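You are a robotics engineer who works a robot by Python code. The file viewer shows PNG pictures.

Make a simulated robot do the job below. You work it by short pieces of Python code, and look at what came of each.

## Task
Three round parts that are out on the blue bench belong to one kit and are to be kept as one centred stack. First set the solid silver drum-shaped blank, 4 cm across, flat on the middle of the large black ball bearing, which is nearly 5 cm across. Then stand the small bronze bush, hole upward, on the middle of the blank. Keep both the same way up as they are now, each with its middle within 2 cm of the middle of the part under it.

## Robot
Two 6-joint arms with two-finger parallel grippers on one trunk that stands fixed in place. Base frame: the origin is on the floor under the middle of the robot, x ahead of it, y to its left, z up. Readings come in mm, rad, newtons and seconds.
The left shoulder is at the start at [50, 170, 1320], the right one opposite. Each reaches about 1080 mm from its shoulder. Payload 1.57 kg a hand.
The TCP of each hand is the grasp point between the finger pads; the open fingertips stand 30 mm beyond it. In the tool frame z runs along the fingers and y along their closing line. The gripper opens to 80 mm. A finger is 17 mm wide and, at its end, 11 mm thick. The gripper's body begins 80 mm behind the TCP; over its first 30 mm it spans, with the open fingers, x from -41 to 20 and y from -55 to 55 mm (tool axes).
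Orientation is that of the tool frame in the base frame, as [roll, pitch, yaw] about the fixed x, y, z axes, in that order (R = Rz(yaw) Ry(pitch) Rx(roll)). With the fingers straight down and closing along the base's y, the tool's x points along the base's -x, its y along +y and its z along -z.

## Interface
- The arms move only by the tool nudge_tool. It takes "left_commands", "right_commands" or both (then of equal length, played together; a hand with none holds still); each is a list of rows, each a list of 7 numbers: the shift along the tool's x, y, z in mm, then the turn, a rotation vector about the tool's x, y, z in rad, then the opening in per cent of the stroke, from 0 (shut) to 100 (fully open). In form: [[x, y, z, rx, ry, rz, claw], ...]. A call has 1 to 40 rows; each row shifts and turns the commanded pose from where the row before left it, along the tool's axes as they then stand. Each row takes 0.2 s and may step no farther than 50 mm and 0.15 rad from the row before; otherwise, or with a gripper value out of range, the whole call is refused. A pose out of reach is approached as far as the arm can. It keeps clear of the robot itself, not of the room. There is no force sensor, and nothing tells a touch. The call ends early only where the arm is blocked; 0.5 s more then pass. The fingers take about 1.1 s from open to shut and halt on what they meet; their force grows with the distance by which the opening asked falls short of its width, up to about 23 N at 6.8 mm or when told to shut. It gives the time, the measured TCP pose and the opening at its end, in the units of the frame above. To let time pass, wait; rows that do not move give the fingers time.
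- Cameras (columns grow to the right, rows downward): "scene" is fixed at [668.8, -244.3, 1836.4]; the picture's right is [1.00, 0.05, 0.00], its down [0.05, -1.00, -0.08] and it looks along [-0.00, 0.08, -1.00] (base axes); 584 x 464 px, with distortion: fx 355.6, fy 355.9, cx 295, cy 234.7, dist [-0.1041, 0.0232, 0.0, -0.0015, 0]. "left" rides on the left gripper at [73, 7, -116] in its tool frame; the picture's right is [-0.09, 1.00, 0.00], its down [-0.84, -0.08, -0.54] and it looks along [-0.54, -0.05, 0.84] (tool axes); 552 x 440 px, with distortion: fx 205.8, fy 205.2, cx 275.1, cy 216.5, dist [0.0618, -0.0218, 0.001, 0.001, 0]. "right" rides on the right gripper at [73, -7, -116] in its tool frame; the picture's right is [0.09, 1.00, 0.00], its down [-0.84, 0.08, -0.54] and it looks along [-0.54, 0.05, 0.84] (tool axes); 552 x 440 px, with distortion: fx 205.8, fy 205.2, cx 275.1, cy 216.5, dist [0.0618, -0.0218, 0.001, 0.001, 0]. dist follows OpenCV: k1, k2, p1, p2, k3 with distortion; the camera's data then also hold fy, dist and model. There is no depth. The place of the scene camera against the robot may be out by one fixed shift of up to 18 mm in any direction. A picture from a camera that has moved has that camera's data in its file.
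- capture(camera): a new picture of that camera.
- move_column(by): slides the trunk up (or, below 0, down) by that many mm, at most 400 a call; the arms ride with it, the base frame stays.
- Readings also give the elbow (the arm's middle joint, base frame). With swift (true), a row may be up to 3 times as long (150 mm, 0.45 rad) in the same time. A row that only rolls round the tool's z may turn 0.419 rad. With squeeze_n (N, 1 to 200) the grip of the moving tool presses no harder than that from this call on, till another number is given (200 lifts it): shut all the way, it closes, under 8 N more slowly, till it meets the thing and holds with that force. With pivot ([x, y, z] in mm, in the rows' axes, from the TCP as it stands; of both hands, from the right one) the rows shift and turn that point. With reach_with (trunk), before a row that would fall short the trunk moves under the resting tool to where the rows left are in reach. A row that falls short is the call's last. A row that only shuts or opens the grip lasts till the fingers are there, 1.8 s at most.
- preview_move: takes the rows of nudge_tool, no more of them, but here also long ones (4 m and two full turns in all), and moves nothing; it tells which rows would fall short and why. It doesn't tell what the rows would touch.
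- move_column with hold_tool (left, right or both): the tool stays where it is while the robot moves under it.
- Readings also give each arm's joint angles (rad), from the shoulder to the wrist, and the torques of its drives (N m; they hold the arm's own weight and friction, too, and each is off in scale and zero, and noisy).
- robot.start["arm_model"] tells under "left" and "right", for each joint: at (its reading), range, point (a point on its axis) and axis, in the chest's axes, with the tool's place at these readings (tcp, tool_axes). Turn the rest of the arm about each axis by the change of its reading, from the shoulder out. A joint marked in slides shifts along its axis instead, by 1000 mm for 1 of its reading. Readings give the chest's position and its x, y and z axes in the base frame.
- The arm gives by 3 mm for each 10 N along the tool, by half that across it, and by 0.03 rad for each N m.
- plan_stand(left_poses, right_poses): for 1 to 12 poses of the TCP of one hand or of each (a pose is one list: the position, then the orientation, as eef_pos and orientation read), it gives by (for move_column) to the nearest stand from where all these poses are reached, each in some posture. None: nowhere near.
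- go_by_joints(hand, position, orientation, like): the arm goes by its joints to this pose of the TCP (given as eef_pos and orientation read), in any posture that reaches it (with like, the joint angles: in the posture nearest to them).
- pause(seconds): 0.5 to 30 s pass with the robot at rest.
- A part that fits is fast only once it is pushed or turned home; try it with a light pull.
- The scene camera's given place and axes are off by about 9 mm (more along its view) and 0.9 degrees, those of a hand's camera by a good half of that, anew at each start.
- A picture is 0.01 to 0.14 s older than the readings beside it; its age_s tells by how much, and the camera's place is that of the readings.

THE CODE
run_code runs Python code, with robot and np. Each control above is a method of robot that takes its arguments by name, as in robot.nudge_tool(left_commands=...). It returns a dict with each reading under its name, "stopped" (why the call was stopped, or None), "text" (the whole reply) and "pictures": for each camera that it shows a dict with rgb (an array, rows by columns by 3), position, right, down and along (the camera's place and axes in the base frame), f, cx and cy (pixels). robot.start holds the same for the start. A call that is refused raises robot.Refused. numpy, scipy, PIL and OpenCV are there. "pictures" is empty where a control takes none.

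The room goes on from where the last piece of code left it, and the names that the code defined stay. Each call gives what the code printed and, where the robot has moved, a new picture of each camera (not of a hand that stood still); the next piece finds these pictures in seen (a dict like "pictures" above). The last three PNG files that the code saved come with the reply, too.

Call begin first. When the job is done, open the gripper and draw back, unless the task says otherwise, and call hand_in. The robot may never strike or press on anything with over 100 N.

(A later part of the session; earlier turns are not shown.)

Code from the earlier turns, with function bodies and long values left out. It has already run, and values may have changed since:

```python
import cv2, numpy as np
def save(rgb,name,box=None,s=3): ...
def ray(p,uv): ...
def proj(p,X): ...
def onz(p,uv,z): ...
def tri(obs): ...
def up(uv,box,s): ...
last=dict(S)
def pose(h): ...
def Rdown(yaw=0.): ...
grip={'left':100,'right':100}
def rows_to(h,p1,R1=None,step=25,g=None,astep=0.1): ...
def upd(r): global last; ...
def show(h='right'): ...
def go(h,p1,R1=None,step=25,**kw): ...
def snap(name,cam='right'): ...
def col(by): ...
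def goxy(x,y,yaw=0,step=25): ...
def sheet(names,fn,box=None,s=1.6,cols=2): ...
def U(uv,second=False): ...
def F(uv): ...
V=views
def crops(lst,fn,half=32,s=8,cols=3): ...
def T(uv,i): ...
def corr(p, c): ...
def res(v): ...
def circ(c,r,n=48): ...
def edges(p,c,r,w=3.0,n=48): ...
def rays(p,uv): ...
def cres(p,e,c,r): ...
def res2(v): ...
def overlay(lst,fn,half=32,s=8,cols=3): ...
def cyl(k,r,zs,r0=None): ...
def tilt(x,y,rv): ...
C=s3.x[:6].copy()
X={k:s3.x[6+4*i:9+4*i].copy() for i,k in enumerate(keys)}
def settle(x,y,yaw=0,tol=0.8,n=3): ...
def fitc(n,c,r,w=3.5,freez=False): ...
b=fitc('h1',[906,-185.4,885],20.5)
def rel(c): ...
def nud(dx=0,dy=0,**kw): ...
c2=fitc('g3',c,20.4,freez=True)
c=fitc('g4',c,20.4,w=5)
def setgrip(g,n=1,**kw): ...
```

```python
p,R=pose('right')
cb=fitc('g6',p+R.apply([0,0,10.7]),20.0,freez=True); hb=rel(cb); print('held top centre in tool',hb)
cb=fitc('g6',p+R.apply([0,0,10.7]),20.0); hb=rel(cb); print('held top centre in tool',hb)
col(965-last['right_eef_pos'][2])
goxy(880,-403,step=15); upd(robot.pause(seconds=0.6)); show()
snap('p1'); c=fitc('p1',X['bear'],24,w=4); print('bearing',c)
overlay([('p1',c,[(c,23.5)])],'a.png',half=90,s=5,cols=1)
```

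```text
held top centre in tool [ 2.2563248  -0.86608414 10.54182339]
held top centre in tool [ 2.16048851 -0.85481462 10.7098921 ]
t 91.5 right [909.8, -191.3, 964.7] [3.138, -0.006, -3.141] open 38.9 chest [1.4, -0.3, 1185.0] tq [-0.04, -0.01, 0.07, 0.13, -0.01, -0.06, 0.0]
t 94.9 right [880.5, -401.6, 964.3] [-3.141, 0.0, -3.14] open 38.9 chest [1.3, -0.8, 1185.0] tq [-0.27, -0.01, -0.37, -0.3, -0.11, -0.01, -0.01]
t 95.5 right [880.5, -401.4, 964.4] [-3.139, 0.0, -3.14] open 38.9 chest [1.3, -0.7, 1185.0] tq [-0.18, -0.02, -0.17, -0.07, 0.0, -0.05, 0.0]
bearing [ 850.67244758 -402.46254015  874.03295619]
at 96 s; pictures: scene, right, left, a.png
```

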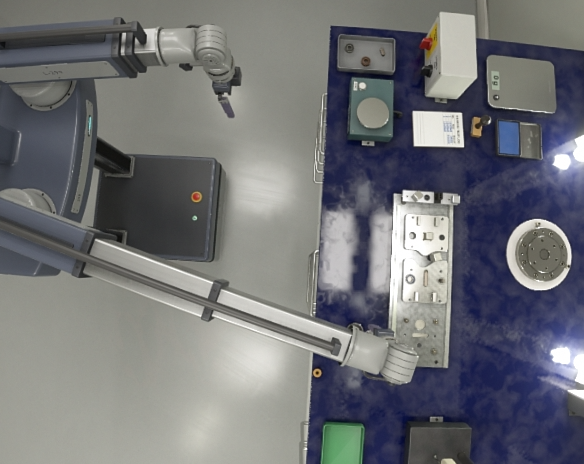

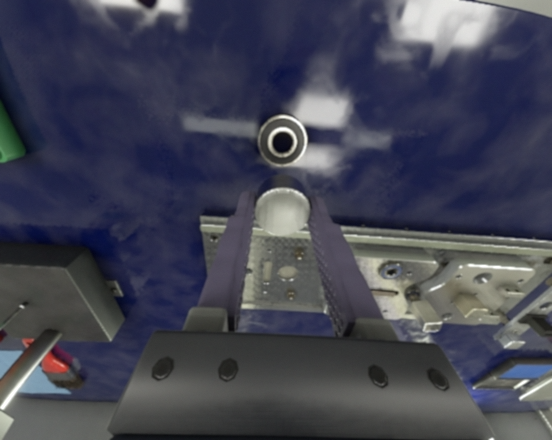

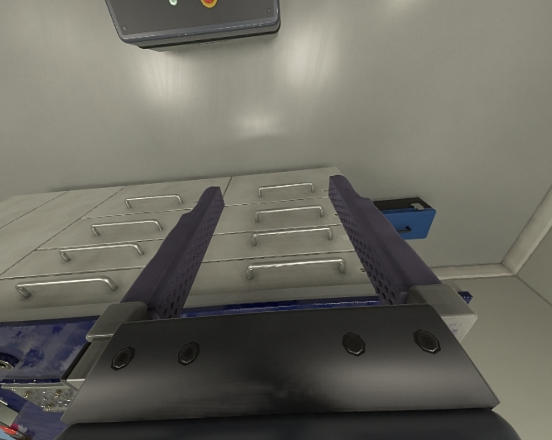

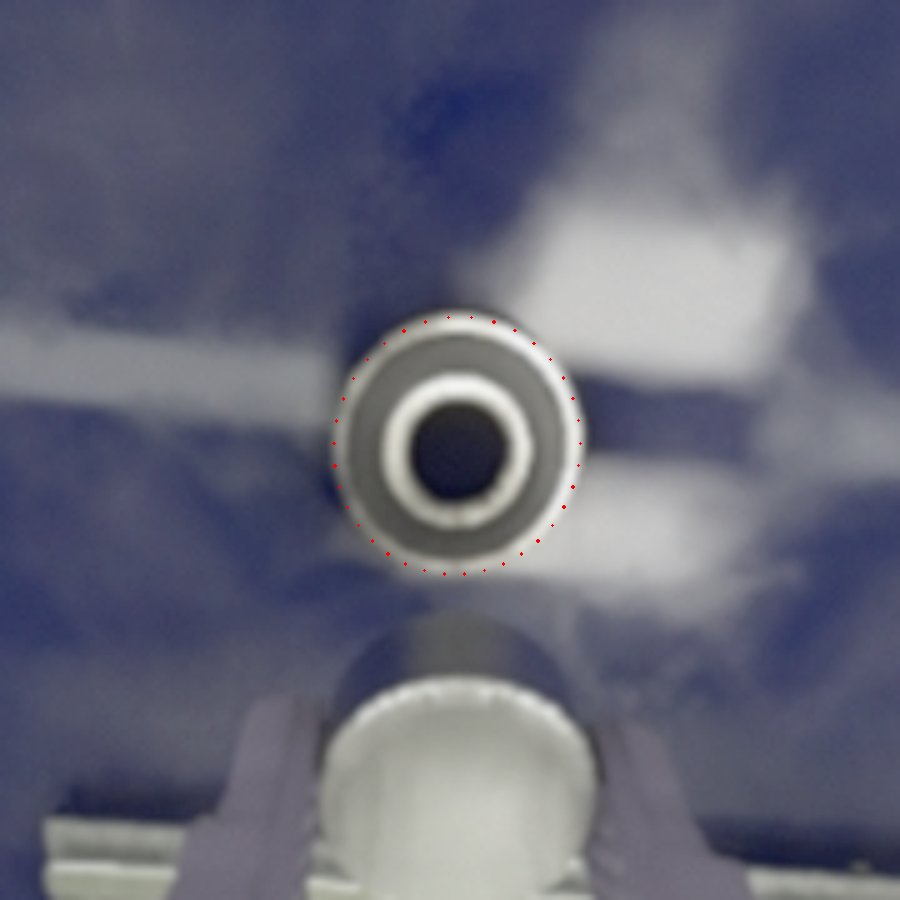

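```python
q=corr(V['p1'],C); uv0=proj(q,c)[0]; x0,y0=int(uv0[0])-90,int(uv0[1])-90
p,R=pose('right')
for h in (22,24,25,26,28):
    pts=proj(q,p+R.apply(circ(hb+[0,0,h],20))); print(h,((pts[:,1].min()-y0)+.5)*5)
tgt=np.array([850.0,-403.0])-np.array([-hb[0],hb[1]])
goxy(*tgt,step=10); upd(robot.pause(seconds=0.5))
col(920-last['right_eef_pos'][2]); upd(robot.pause(seconds=0.5)); show()
snap('p2'); p,R=pose('right')
overlay([('p2',X['bear'],[(X['bear'],23.5),(p+R.apply(hb),20),(p+R.apply(hb+[0,0,25]),20)])],'a.png',half=70,s=7,cols=1)
print(p+R.apply(hb))
```

```text
22 604.7753170267563
24 599.8878658174815
25 597.4826884714371
26 595.1026671158195
28 590.4165154771827
t 96.5 right [851.9, -404.1, 965.3] [3.133, 0.001, -3.138] open 38.9 chest [1.2, -0.7, 1185.0] tq [-0.6, -0.01, 0.45, 0.47, -0.07, -0.12, 0.03]
t 98.2 right [853.3, -403.0, 920.5] [3.135, 0.0, -3.138] open 38.9 chest [-0.1, -1.4, 1141.2] tq [0.32, 0.0, 0.21, 0.26, 0.02, -0.03, -0.04]
t 98.7 right [853.4, -403.1, 920.4] [3.135, 0.0, -3.138] open 38.9 chest [0.0, -1.4, 1141.2] tq [-0.12, -0.02, -0.28, -0.23, -0.01, -0.03, 0.0]
[ 851.24234275 -403.89194676  909.68470518]
at 99 s; pictures: scene, right, left, a.png
```

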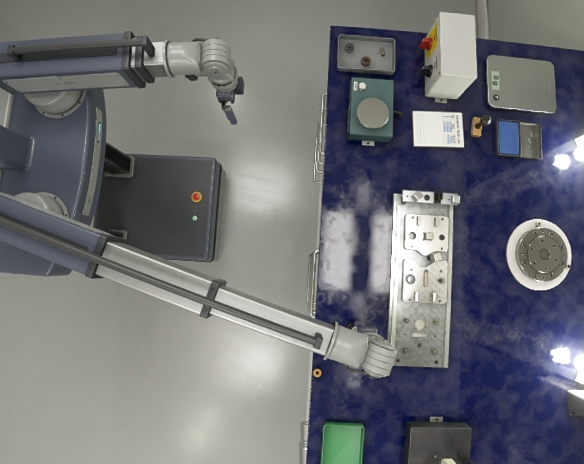

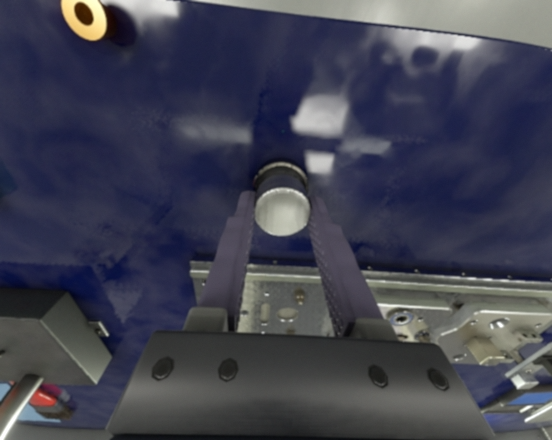

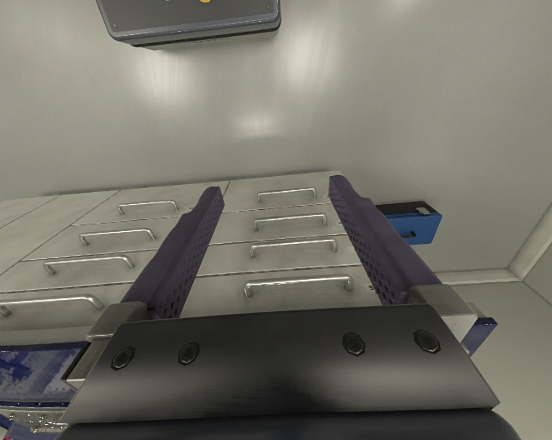

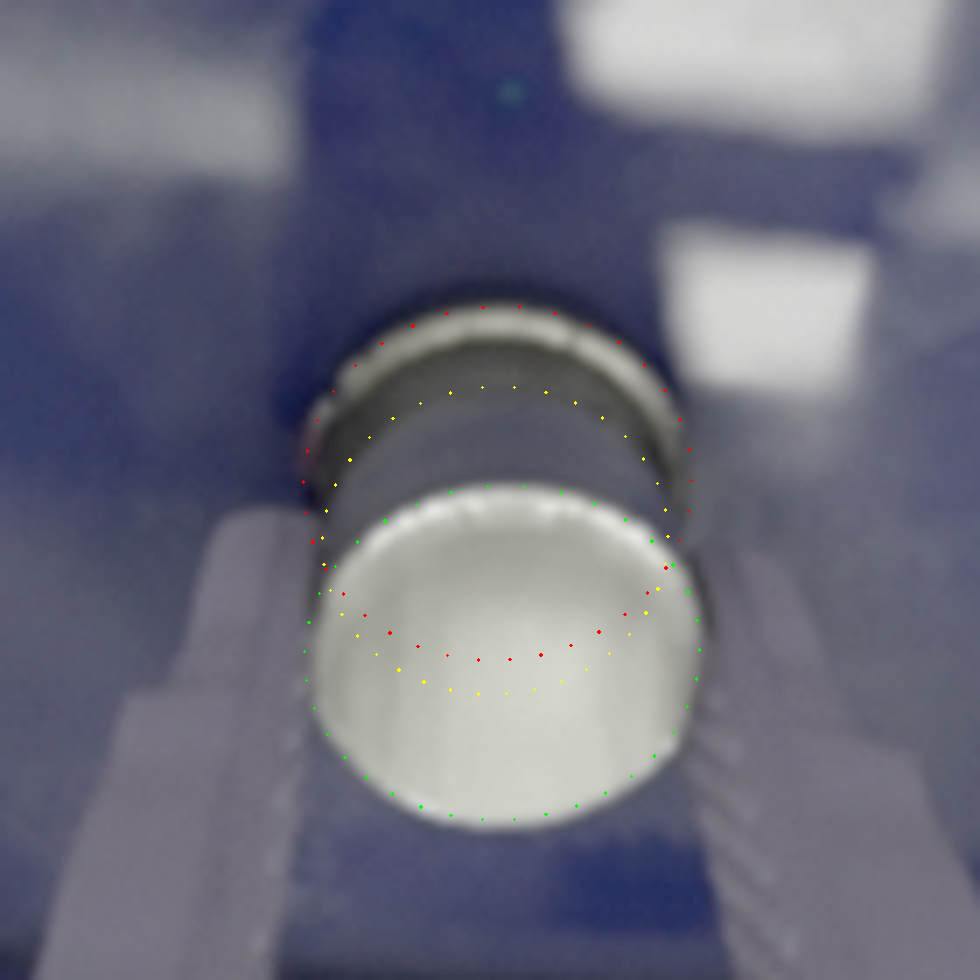

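```python
nud(-1.2,0.5)
def st(n):
    upd(robot.pause(seconds=0.5)); snap(n); p,R=pose('right')
    cb=fitc(n,p+R.apply(hb),20.0); print(n,'tcp',p,'tcp-chest',round(p[2]-last['chest position'][2],1),'held',rel(cb).round(2),'abs',cb.round(1),'open',last['right_opening'])
col(913-last['right_eef_pos'][2]); st('p3')
col(909-last['right_eef_pos'][2]); st('p4')
overlay([(n,X['bear'],[(X['bear'],23.5)]) for n in('p3','p4')],'a.png',half=60,s=6,cols=2)
```

```text
t 99.7 right [851.9, -401.7, 920.7] [3.135, 0.0, -3.138] open 38.9 chest [0.0, -1.4, 1141.2] tq [0.05, -0.01, 0.03, 0.06, -0.01, -0.03, 0.0]
t 100.6 right [851.8, -403.7, 913.5] [3.135, 0.0, -3.138] open 38.9 chest [1.1, -0.6, 1133.7] tq [0.34, 0.0, 0.15, 0.2, -0.01, -0.03, -0.04]
p3 tcp [ 852.  -404.1  913.4] tcp-chest -220.3 held [ 1.9   2.17 10.73] abs [ 850.1 -401.9  902.7] open 38.9
t 102.0 right [851.5, -403.4, 909.9] [3.136, 0.002, -3.141] open 38.9 chest [0.5, -0.3, 1129.0] tq [-1.77, 0.0, -1.81, -1.75, 0.25, -0.52, 0.07]
p4 tcp [ 851.5 -403.4  909.9] tcp-chest -219.0 held [ 1.98 -0.41 10.71] abs [ 849.5 -403.8  899.2] open 38.9
at 103 s; pictures: scene, right, left, a.png
```

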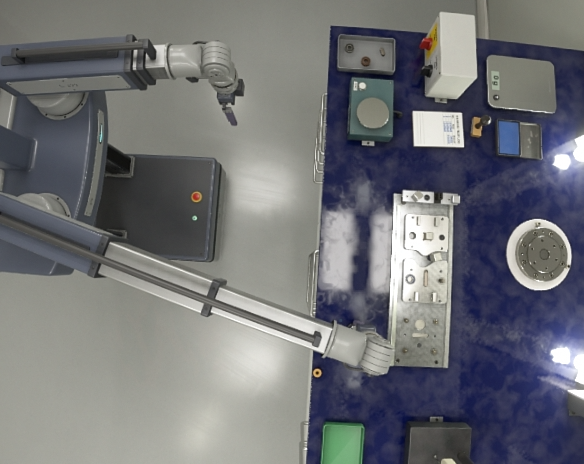

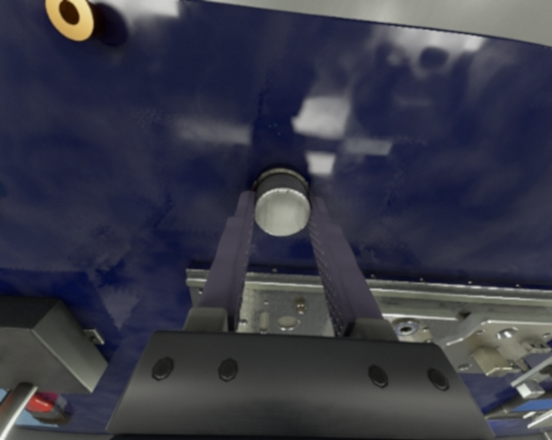

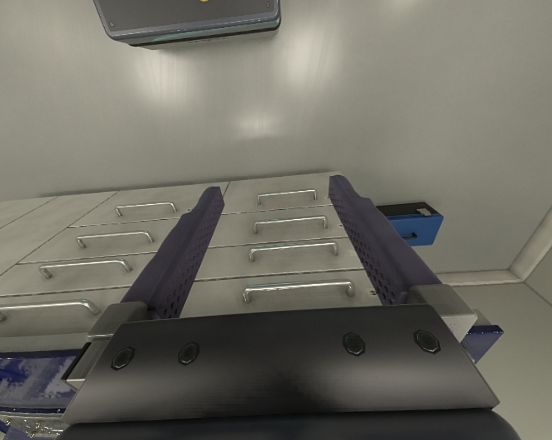

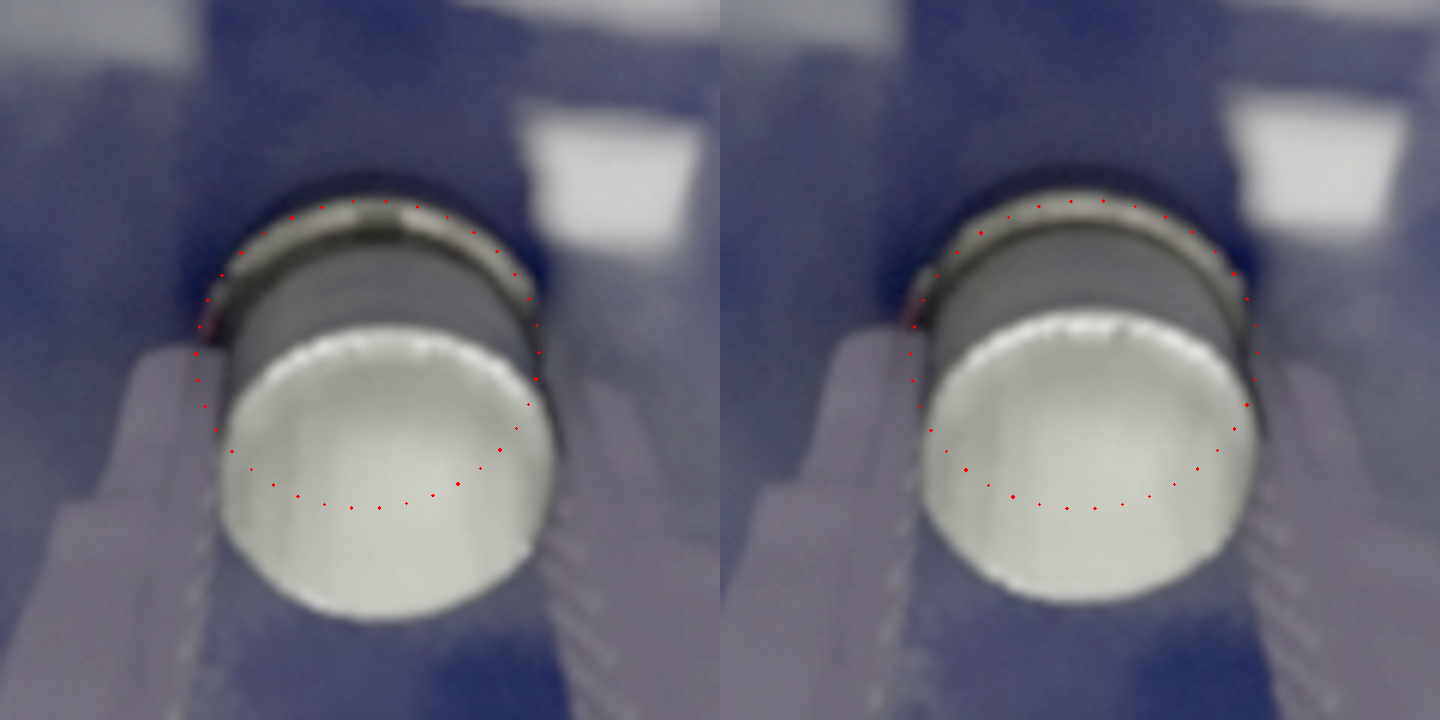

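```python
grip['right']=42
setgrip(62,5); setgrip(85,2)
col(60); upd(robot.pause(seconds=0.5)); snap('r1')
b=fitc('r1',[850,-403,899],20.4,w=4); print('blank top',b)
goxy(790,-470); upd(robot.pause(seconds=0.6)); snap('r2')
print('blank top',fitc('r2',b,20.4),'bush',fitc('r2',X['bush'],11.4))
overlay([('r1',b,[(b,20),(X['bear'],23.5)]),('r2',b,[(b,20),(X['bear'],23.5)]),('r2',X['bush'],[(X['bush'],11)])],'a.png',half=42,s=6,cols=3)
```

```text
t 104.7 right [850.3, -402.2, 908.1] [3.138, 0.0, 3.14] open 49.9 chest [2.1, -0.6, 1128.5] tq [-0.16, -0.01, 0.05, 0.1, -0.01, -0.03, 0.0]
t 106.3 right [851.0, -402.1, 908.9] [3.137, -0.003, -3.141] open 68.2 chest [2.1, -0.6, 1128.5] tq [-0.22, -0.01, 0.02, 0.01, -0.01, -0.03, 0.0]
t 107.6 right [852.3, -402.6, 967.8] [3.137, -0.003, -3.141] open 68.2 chest [-0.2, -2.3, 1188.4] tq [0.07, -0.02, 0.01, 0.04, -0.01, -0.03, 0.0]
blank top [ 848.62646005 -402.56546495  899.        ]
t 109.4 right [789.4, -468.9, 967.7] [-3.14, 0.011, -3.14] open 68.2 chest [-0.3, -2.3, 1188.5] tq [-0.42, -0.01, -0.03, 0.08, -0.11, -0.11, 0.04]
blank top [ 850.56620752 -401.66812795  899.        ] bush [ 755.03781247 -518.37705196  875.5702408 ]
at 110 s; pictures: scene, right, left, a.png
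```

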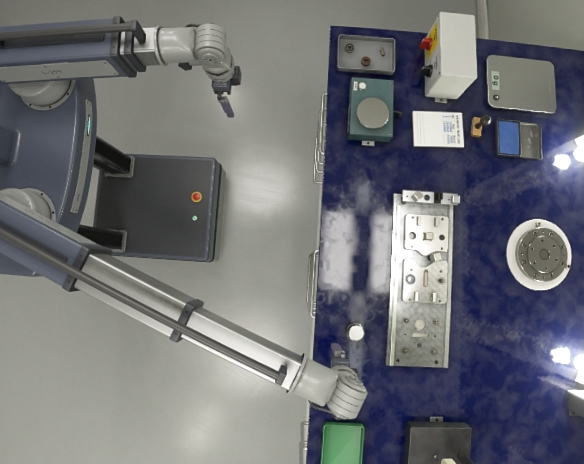

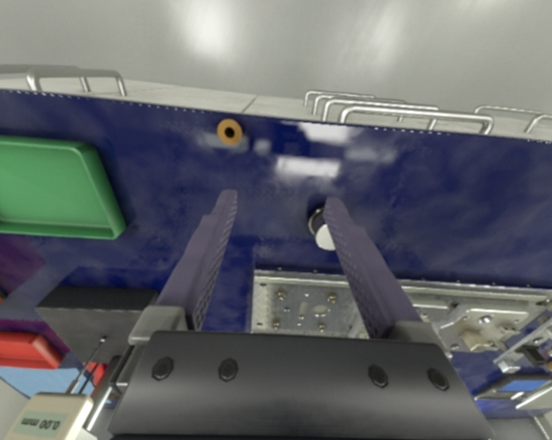

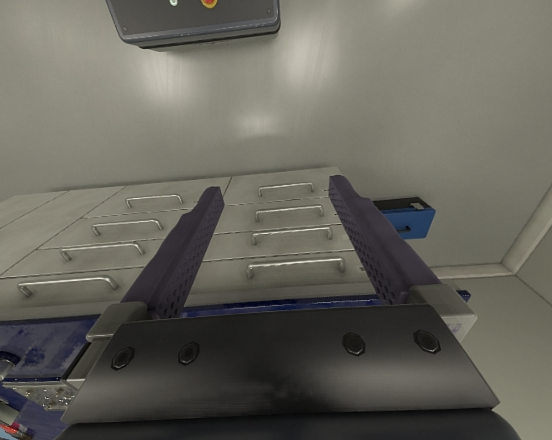

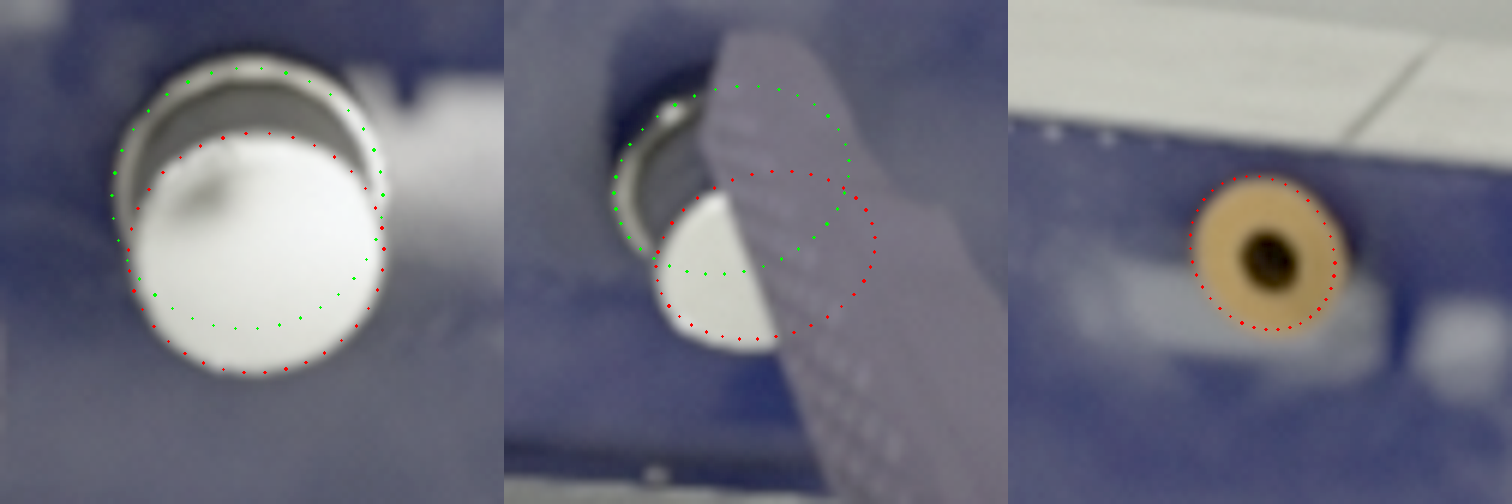

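```python
goxy(754.5,-519.3,step=12); upd(robot.pause(seconds=0.6)); show()
snap('b0'); c=fitc('b0',X['bush'],11.4); print(c,rel(c))
col(925-last['right_eef_pos'][2]); upd(robot.pause(seconds=0.6)); show()
snap('b1'); c=fitc('b1',X['bush'],11.4); print(c,rel(c))
overlay([('p4',X['bush']+[0,12,0],cyl('bush',7,[861],11)),('h2',X['bush'],cyl('bush',7,[861],11)),('b1',c,[(c,11)])],'a.png',half=50,s=5,cols=3)
```

```text
t 111.6 right [752.3, -518.6, 968.0] [3.141, 0.001, 3.134] open 68.2 chest [-0.5, -2.5, 1188.5] tq [0.03, -0.01, -0.23, 0.01, -0.01, -0.09, 0.04]
t 112.2 right [752.4, -518.5, 968.0] [-3.141, -0.001, 3.134] open 68.2 chest [-0.4, -2.4, 1188.5] tq [-0.3, 0.0, 0.15, 0.21, -0.02, -0.02, 0.0]
[ 755.23352387 -520.11283448  875.5702408 ] [-2.93811609 -1.53649684 92.42779414]
t 113.4 right [754.0, -518.7, 924.5] [-3.141, 0.001, 3.134] open 68.2 chest [-0.1, -0.6, 1146.4] tq [0.32, -0.01, -0.24, -0.2, -0.02, -0.05, -0.02]
t 114.0 right [754.0, -518.9, 924.5] [-3.141, -0.001, 3.134] open 68.2 chest [-0.1, -0.6, 1146.4] tq [-0.03, 0.01, -0.11, -0.05, -0.02, -0.03, 0.0]
[ 755.99241675 -518.77006426  875.5702408 ] [-2.04030152  0.17405675 48.9276488 ]
at 114 s; pictures: scene, right, left, a.png
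```

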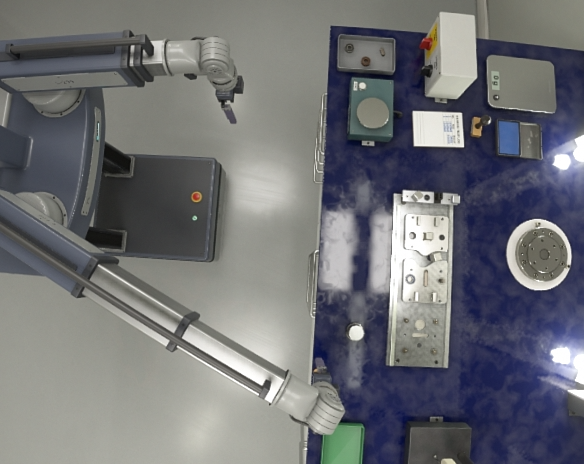

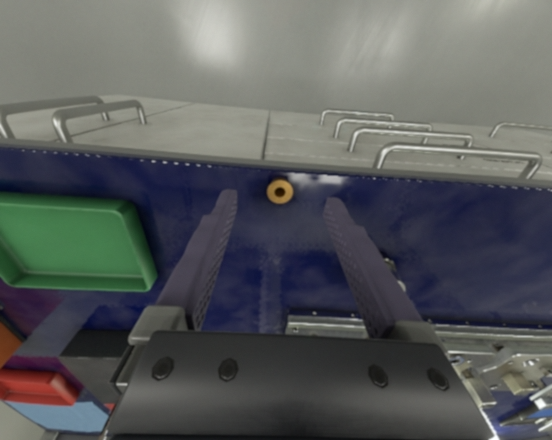

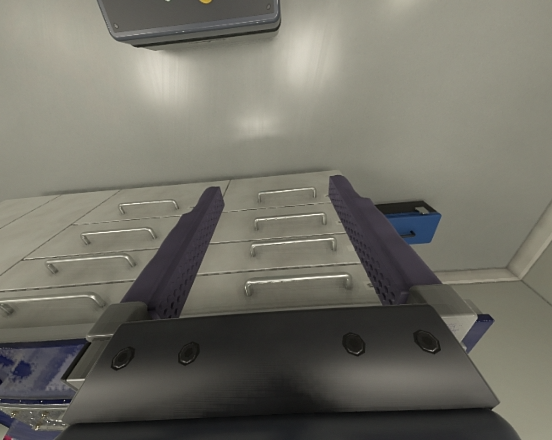

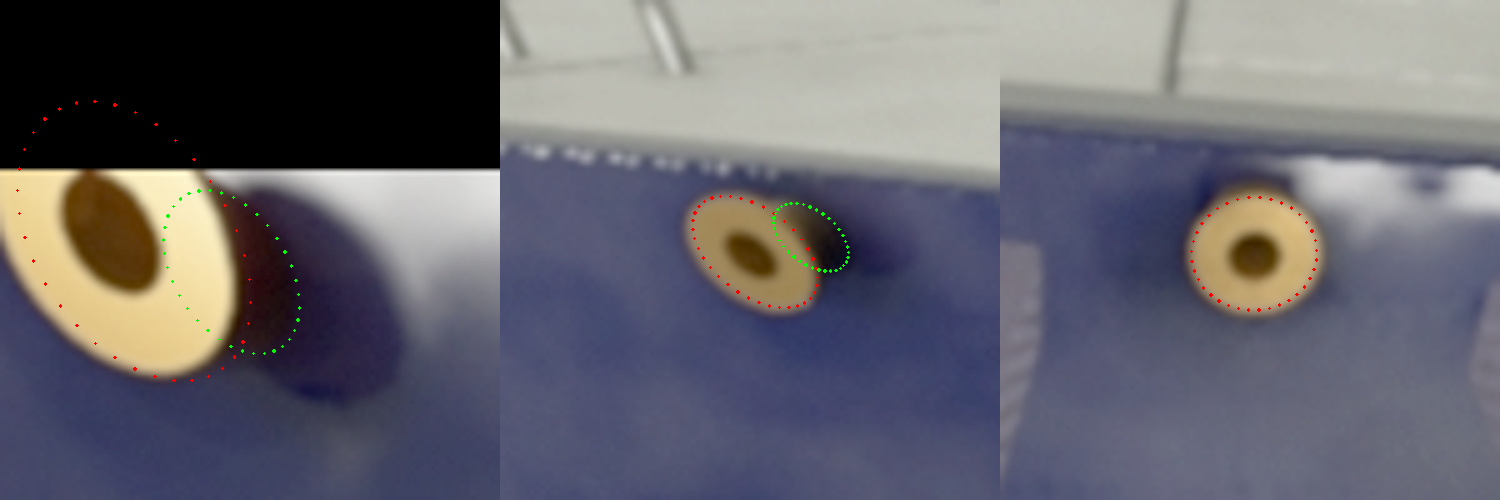

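```python
setgrip(58)
col(895.5-last['right_eef_pos'][2]); upd(robot.pause(seconds=0.6)); show()
snap('b2'); c=fitc('b2',c,11.6); print(c,rel(c)); cz=fitc('b2',c,11.6,freez=True); print(cz)
overlay([('b2',c,[(c,11.5)])],'a.png',half=60,s=7,cols=1)
```

```text
t 115.2 right [753.6, -518.8, 924.5] [-3.141, -0.001, 3.134] open 46.0 chest [-0.1, -0.6, 1146.4] tq [-0.07, -0.01, -0.14, -0.06, -0.02, -0.03, 0.0]
t 116.2 right [754.5, -517.2, 896.7] [-3.141, -0.001, 3.134] open 46.0 chest [-0.1, -0.5, 1116.6] tq [0.59, -0.01, -0.19, -0.18, -0.04, -0.03, -0.04]
t 116.8 right [754.2, -517.7, 896.7] [-3.141, -0.001, 3.134] open 46.0 chest [-0.0, -0.5, 1116.6] tq [-0.1, -0.01, -0.36, -0.24, -0.02, -0.04, 0.0]
[ 755.89869693 -519.60218033  875.5702408 ] [-1.73421933 -1.87670607 21.12915149]
[ 756.86111667 -519.46455415  873.95849985]
at 117 s; pictures: scene, right, left, a.png
```

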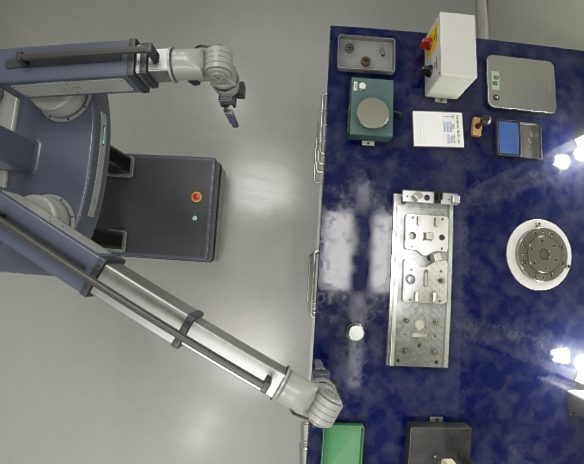

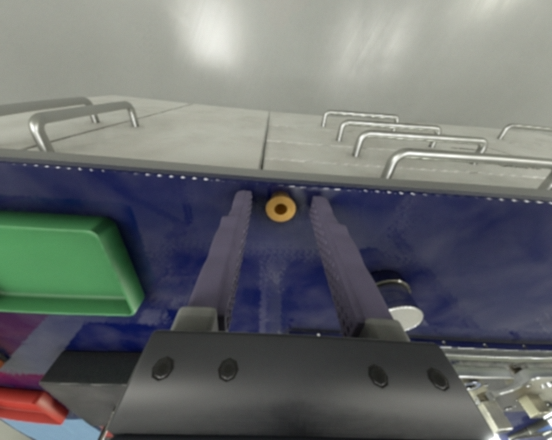

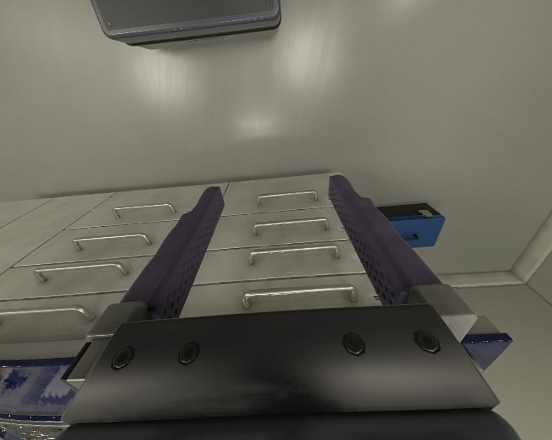

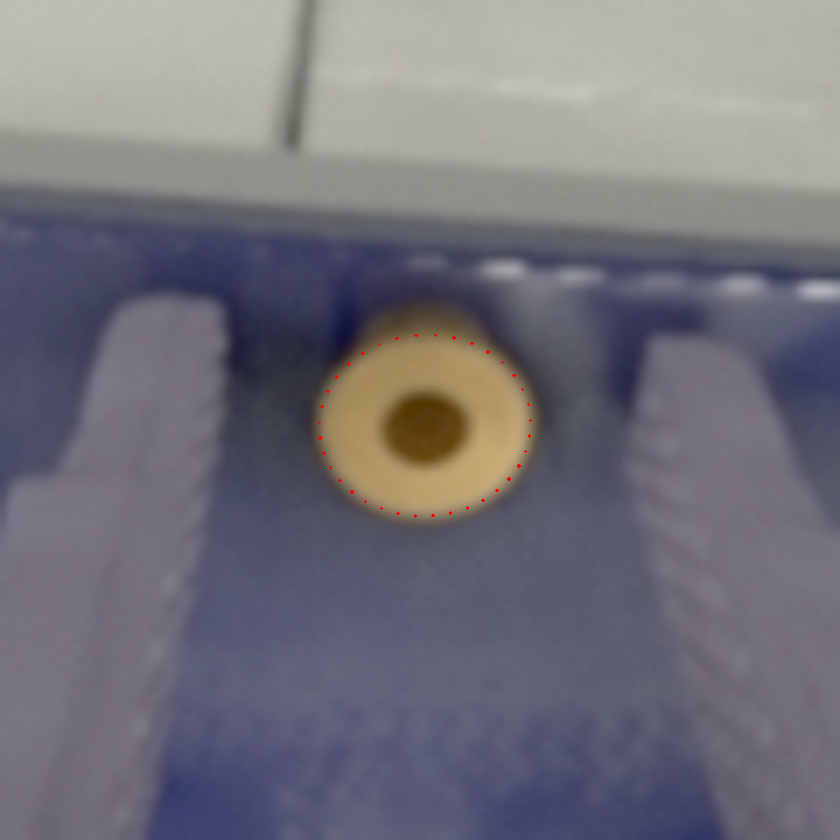

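```python
col(-1.5); upd(robot.pause(seconds=0.5)); show()
setgrip(38)
snap('b3'); c=fitc('b3',c,11.6); print(c,rel(c))
if np.hypot(*rel(c)[:2])<4:
    setgrip(22,4,squeeze_n=12); setgrip(0); upd(robot.pause(seconds=0.5)); show()
    zg=last['right_eef_pos'][2]; chg=last['chest position'][2]
    snap('b4'); c=fitc('b4',c,11.6); hb=rel(c); print(c,hb)
    col(12); upd(robot.pause(seconds=0.5)); show(); snap('b5')
    p,R=pose('right'); print(rel(fitc('b5',p+R.apply(hb),11.6)))
    sheet(['b3','b4','b5'],'a.png',(230,160,330,260),5,3)
```

```text
t 117.6 right [752.8, -517.5, 895.2] [-3.141, -0.001, 3.134] open 46.0 chest [0.5, -0.1, 1115.7] tq [0.26, -0.01, -0.33, -0.28, 0.01, -0.02, -0.04]
t 118.1 right [752.7, -517.6, 895.2] [-3.141, -0.001, 3.134] open 46.0 chest [0.5, -0.1, 1115.7] tq [0.0, 0.0, -0.16, -0.05, -0.02, -0.04, 0.0]
t 119.3 right [753.1, -518.0, 895.2] [3.141, -0.001, 3.134] open 29.9 chest [0.5, -0.1, 1115.7] tq [-0.14, -0.02, -0.11, -0.03, -0.03, -0.02, 0.0]
[ 755.05034142 -518.85354244  875.5702408 ] [-1.97639457 -0.85034205 19.62729211]
t 121.0 right [752.8, -517.7, 895.2] [3.141, -0.004, 3.135] open 21.3 chest [0.5, -0.1, 1115.7] tq [-0.55, -0.01, 0.26, 0.2, -0.04, 0.0, 0.02]
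t 121.8 right [752.9, -517.5, 895.2] [3.141, -0.004, 3.135] open 21.3 chest [0.5, -0.1, 1115.7] tq [0.05, -0.02, -0.26, -0.17, -0.02, -0.03, 0.0]
t 122.3 right [752.9, -517.5, 895.2] [3.141, -0.004, 3.135] open 21.3 chest [0.5, -0.1, 1115.7] tq [-0.05, 0.0, -0.28, -0.2, -0.02, -0.02, 0.0]
[ 754.63213548 -517.66811817  875.5702408 ] [-1.81171113 -0.16832464 19.62257304]
t 123.3 right [754.3, -517.7, 906.2] [3.141, -0.004, 3.135] open 21.3 chest [1.0, -0.5, 1127.4] tq [0.1, -0.02, 0.24, 0.27, -0.04, -0.05, -0.03]
t 123.8 right [754.4, -518.0, 906.3] [3.141, -0.004, 3.135] open 21.3 chest [0.9, -0.5, 1127.4] tq [0.06, -0.01, -0.23, -0.14, -0.02, -0.03, 0.0]
[-0.05622798 -0.31020005 19.62951093]
at 124 s; pictures: scene, right, left, a.png
```

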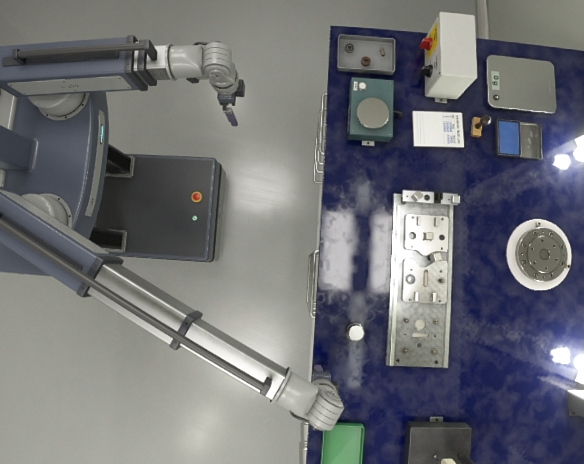

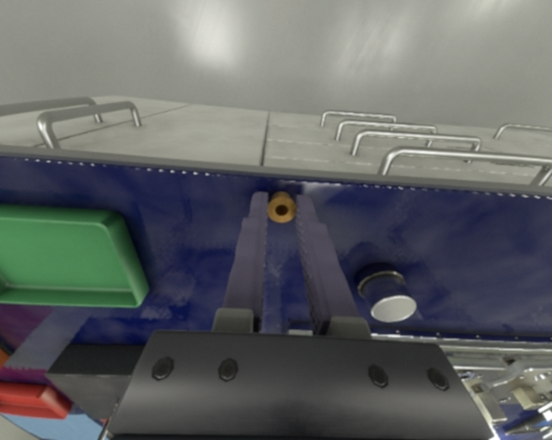

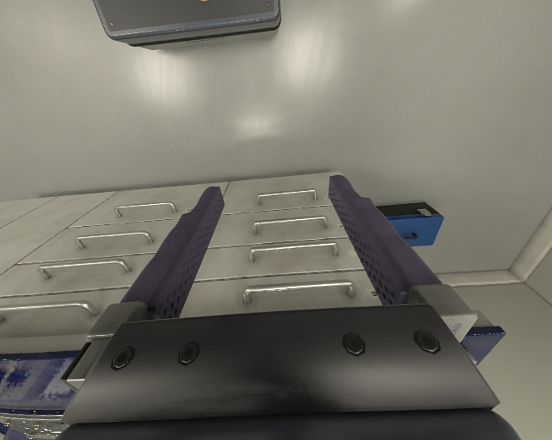

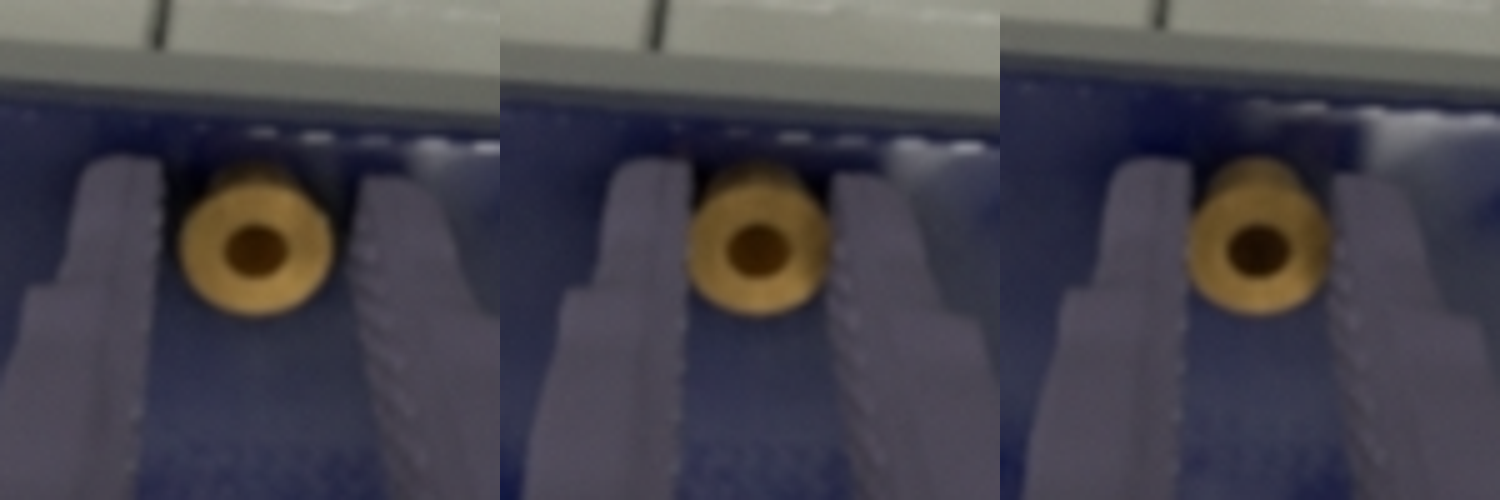

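```python
col(975-last['right_eef_pos'][2])
goxy(872,-403,step=12); upd(robot.pause(seconds=0.6)); show()
snap('q1'); b=fitc('q1',[849.5,-403,899],20.4,w=4); print('blank top',b, fitc('q1',b,20.4,freez=True))
p,R=pose('right'); h2=fitc('q1',p+R.apply(hb),11.6); print('held',rel(h2))
overlay([('q1',(b+h2)/2,[(b,20),(X['bear'],23.5),(h2,11.5)])],'a.png',half=75,s=6,cols=1)
```

```text
t 125.2 right [754.9, -517.8, 974.1] [3.141, -0.004, 3.135] open 21.3 chest [0.3, -1.2, 1196.5] tq [0.33, -0.02, -0.21, -0.14, -0.03, -0.04, 0.0]
t 128.3 right [870.1, -403.5, 975.0] [3.142, 0.001, -3.14] open 21.3 chest [0.5, -0.9, 1196.9] tq [0.15, 0.0, -0.29, -0.21, 0.08, 0.07, -0.01]
t 128.9 right [869.7, -403.8, 975.1] [3.142, 0.001, -3.139] open 21.3 chest [0.4, -1.0, 1196.9] tq [0.14, -0.02, 0.07, 0.11, -0.02, -0.03, 0.0]
blank top [ 849.44170081 -402.54191562  899.        ] [ 851.5715331  -402.22374864  892.13715625]
held [-1.65407631  0.35479761 19.62220232]
at 129 s; pictures: scene, right, left, a.png
```

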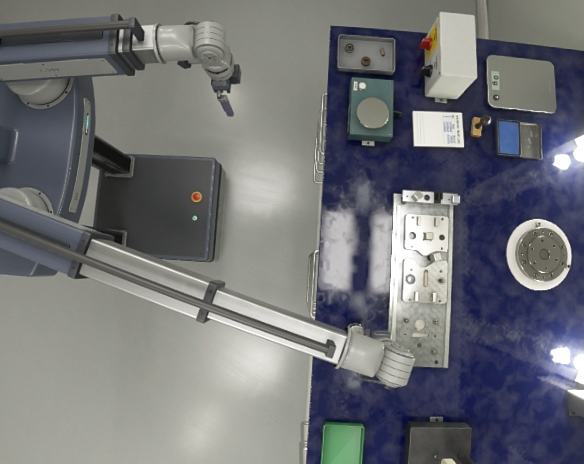

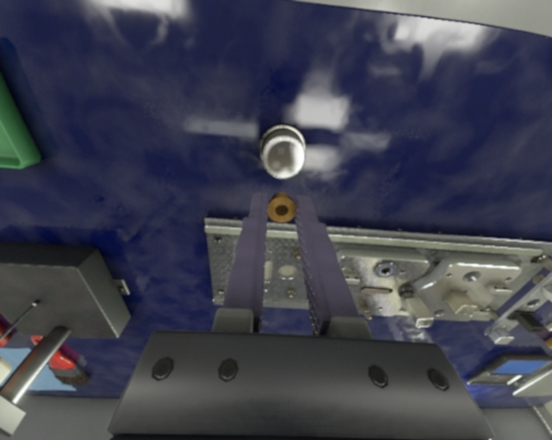

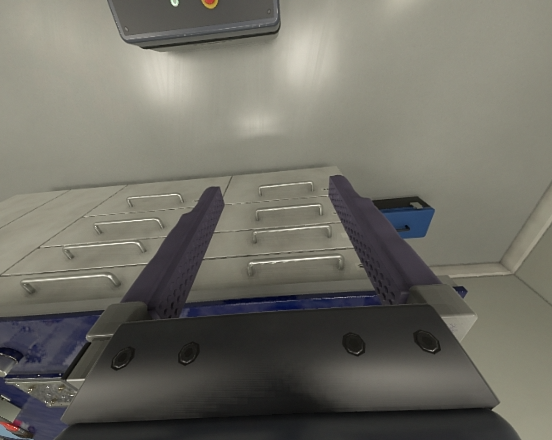

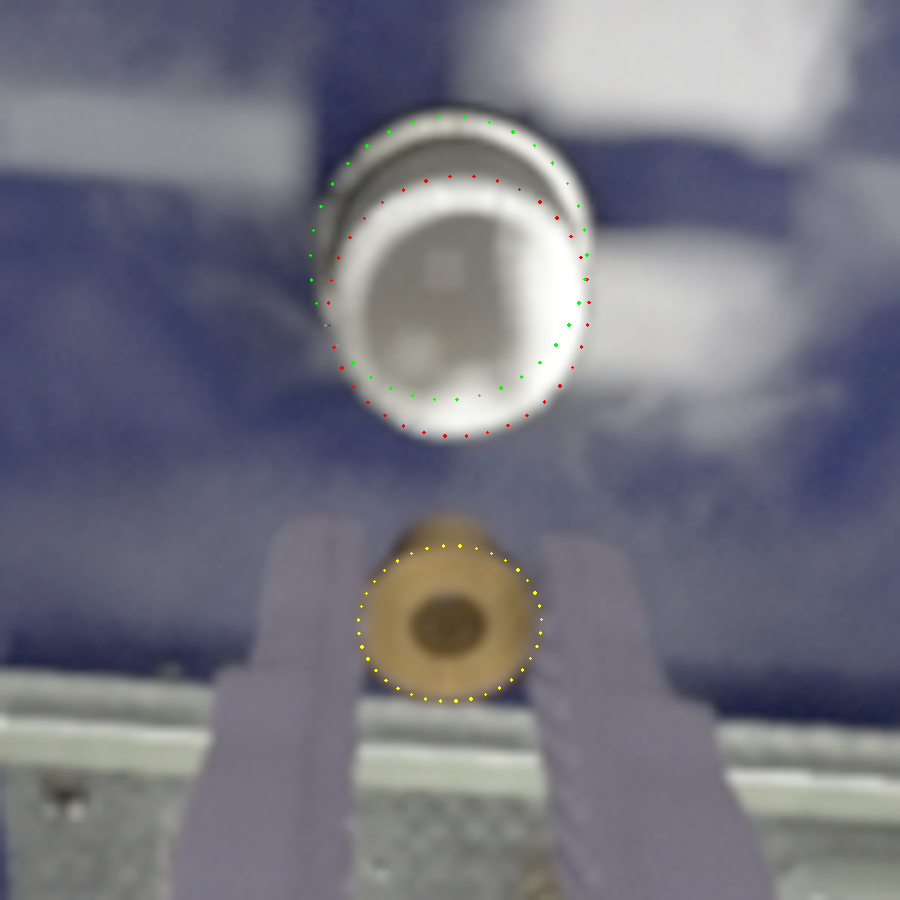

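```python
hb=np.array([-1.5,-0.2,19.6])
goxy(848.0,-402.6,step=8); upd(robot.pause(seconds=0.5))
col(941-last['right_eef_pos'][2]); upd(robot.pause(seconds=0.5)); show()
snap('q2'); p,R=pose('right'); print('bush centre',p+R.apply(hb))
overlay([('q2',b,[(b,20),(X['bear'],23.5),(p+R.apply(hb),11.5),(p+R.apply(hb+[0,0,15.5]),7)])],'a.png',half=55,s=8,cols=1)
```

```text
t 130.2 right [849.8, -403.1, 974.9] [3.14, 0.001, -3.139] open 21.3 chest [0.3, -1.0, 1196.9] tq [-0.4, -0.02, 0.07, 0.14, -0.04, -0.06, 0.04]
t 131.8 right [850.9, -403.7, 941.1] [3.142, 0.001, -3.139] open 21.3 chest [1.4, -0.0, 1163.0] tq [0.22, -0.01, -0.23, -0.16, 0.05, -0.02, -0.01]
t 132.3 right [850.9, -403.7, 941.0] [3.142, 0.001, -3.139] open 21.3 chest [1.4, -0.0, 1163.0] tq [-0.05, 0.0, -0.11, -0.05, -0.02, -0.03, 0.0]
bush centre [ 852.42013329 -403.90404348  921.4015929 ]
at 132 s; pictures: scene, right, left, a.png
```

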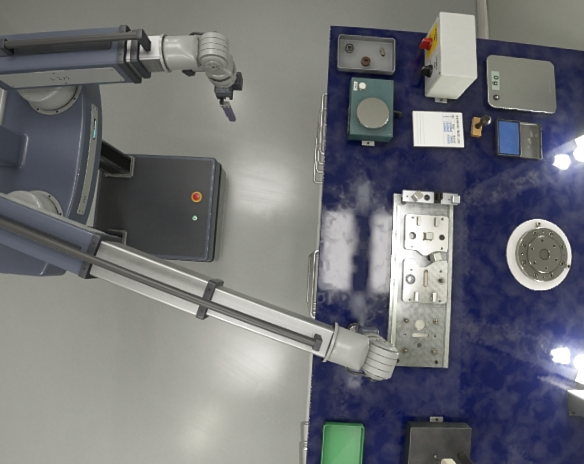

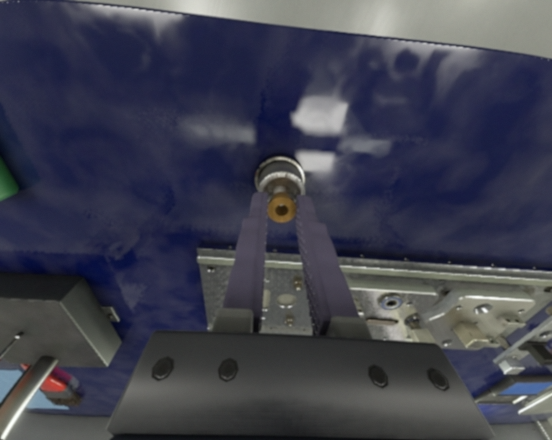

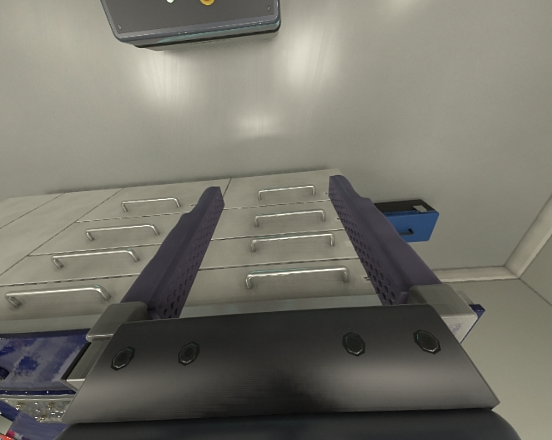

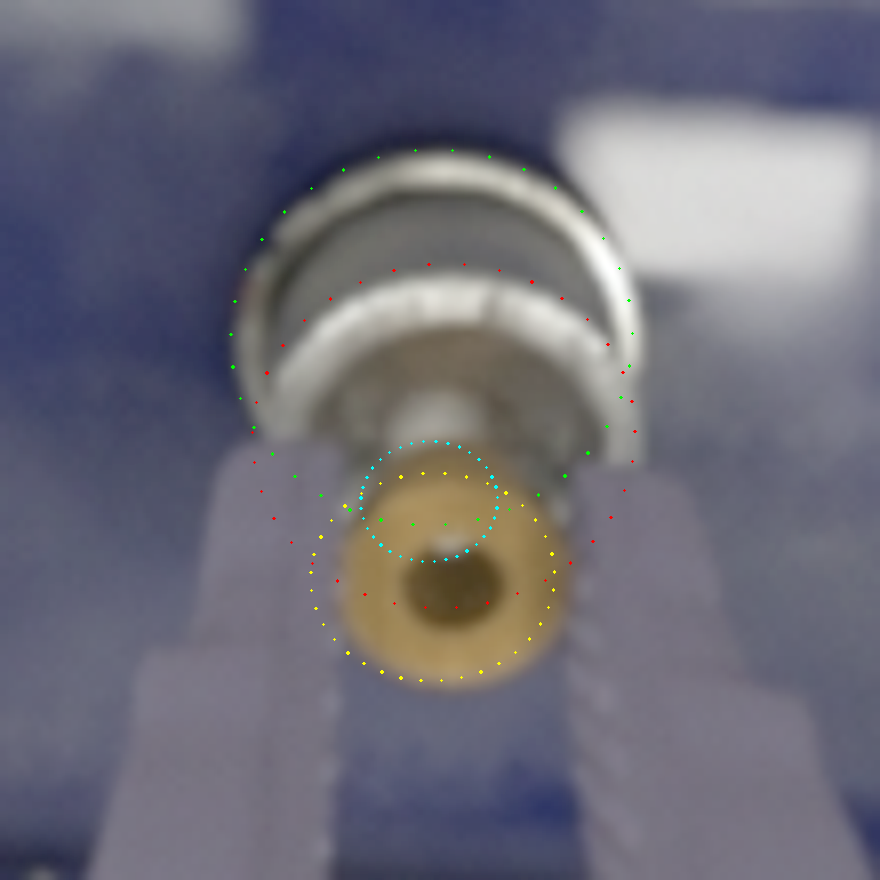

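```python
nud(-2.2,0)
def st2(n):
    upd(robot.pause(seconds=0.5)); snap(n); p,R=pose('right')
    print(n,'tcp',p,'tcp-chest',round(p[2]-last['chest position'][2],1),'open',last['right_opening'],last['right_joint torques'])
col(936.5-last['right_eef_pos'][2]); st2('q3')
col(-2); st2('q4')
sheet(['q2','q3','q4'],'a.png',(240,145,325,235),6,3)
```

```text
t 133.3 right [848.4, -401.5, 940.3] [3.142, 0.001, -3.139] open 21.3 chest [1.4, -0.0, 1163.0] tq [0.0, -0.01, -0.36, -0.29, -0.02, -0.03, 0.01]
t 133.9 right [848.6, -402.7, 938.0] [3.142, 0.001, -3.139] open 21.3 chest [-0.1, -1.1, 1159.2] tq [0.17, -0.02, -0.46, -0.36, -0.02, -0.03, 0.0]
q3 tcp [ 848.4 -402.7  938.3] tcp-chest -221.2 open 21.3 [-0.15, -0.01, -0.15, -0.09, -0.01, -0.03, 0.0]
t 135.1 right [846.3, -402.0, 935.2] [3.142, 0.001, -3.139] open 21.3 chest [0.2, -1.0, 1155.4] tq [0.33, -0.01, 0.16, 0.24, 0.06, -0.04, -0.04]
q4 tcp [ 846.3 -402.1  935.3] tcp-chest -220.2 open 21.3 [-0.09, -0.01, -0.04, 0.0, -0.02, -0.02, 0.0]
at 136 s; pictures: scene, right, left, a.png
```

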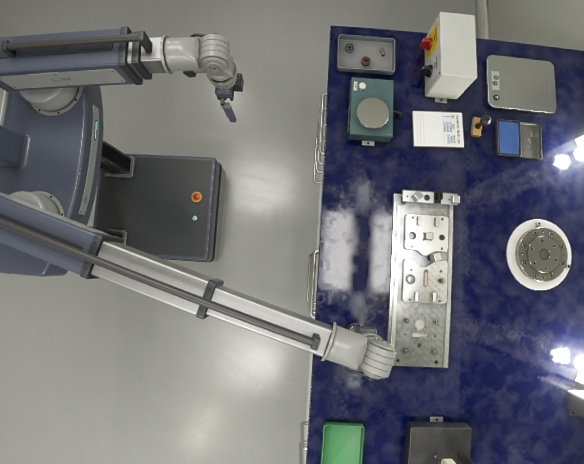

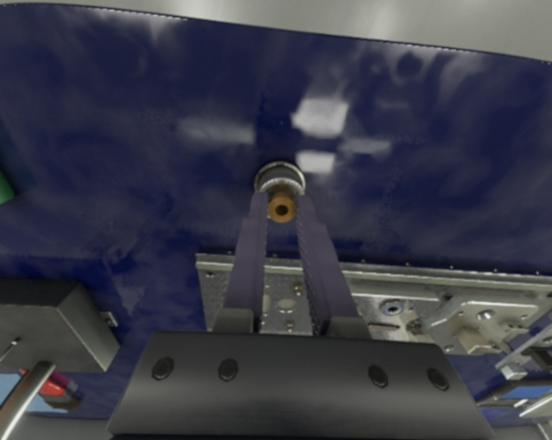

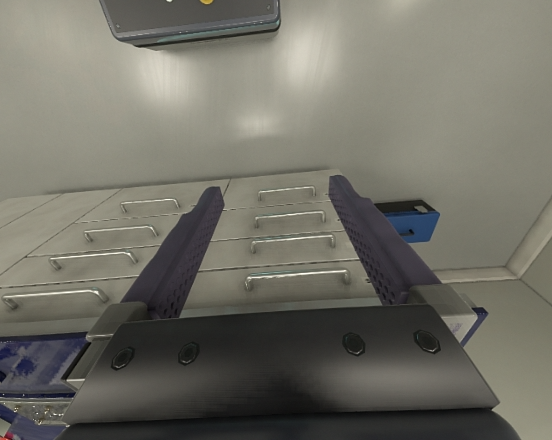

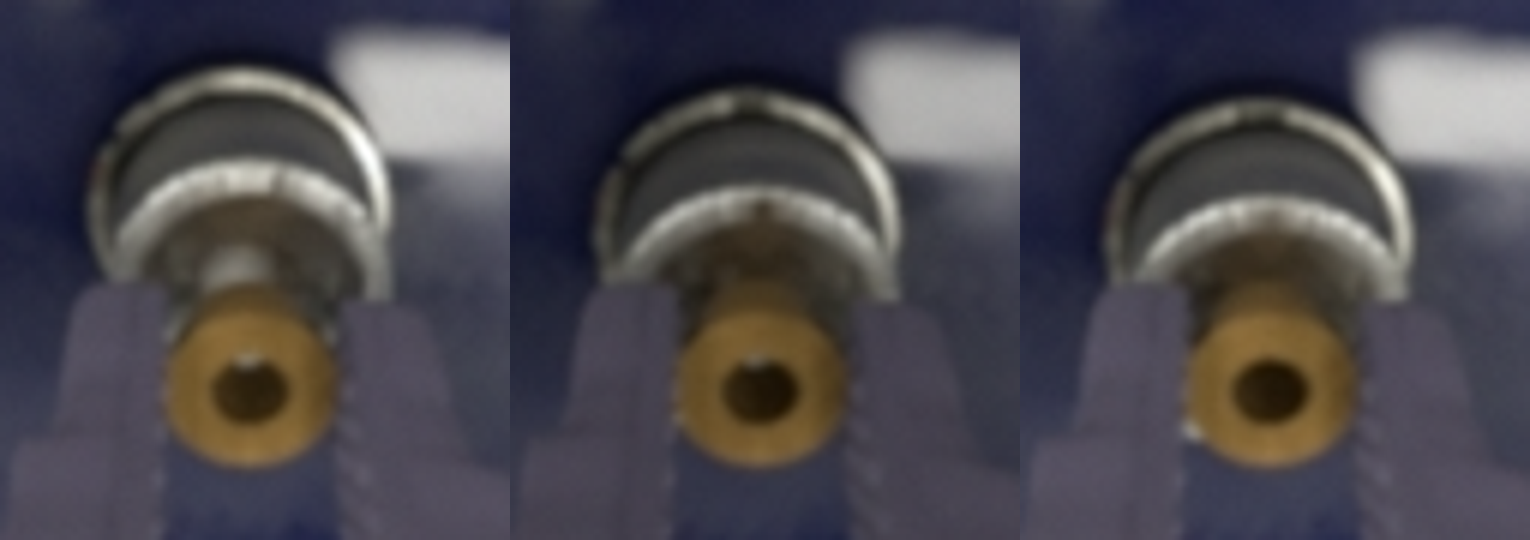

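```python
col(-1.5); st2('q5')
sheet(['q4','q5'],'a.png',(240,145,325,235),8,2)
```

```text
t 136.3 right [846.9, -402.5, 934.7] [3.142, 0.001, -3.139] open 21.3 chest [-0.2, -0.2, 1154.8] tq [0.5, -0.03, -0.59, -0.53, -0.02, -0.04, -0.04]
q5 tcp [ 846.8 -402.7  934.7] tcp-chest -220.2 open 21.3 [0.01, -0.02, -0.05, 0.09, -0.02, -0.02, 0.0]
at 137 s; pictures: scene, a.png
```

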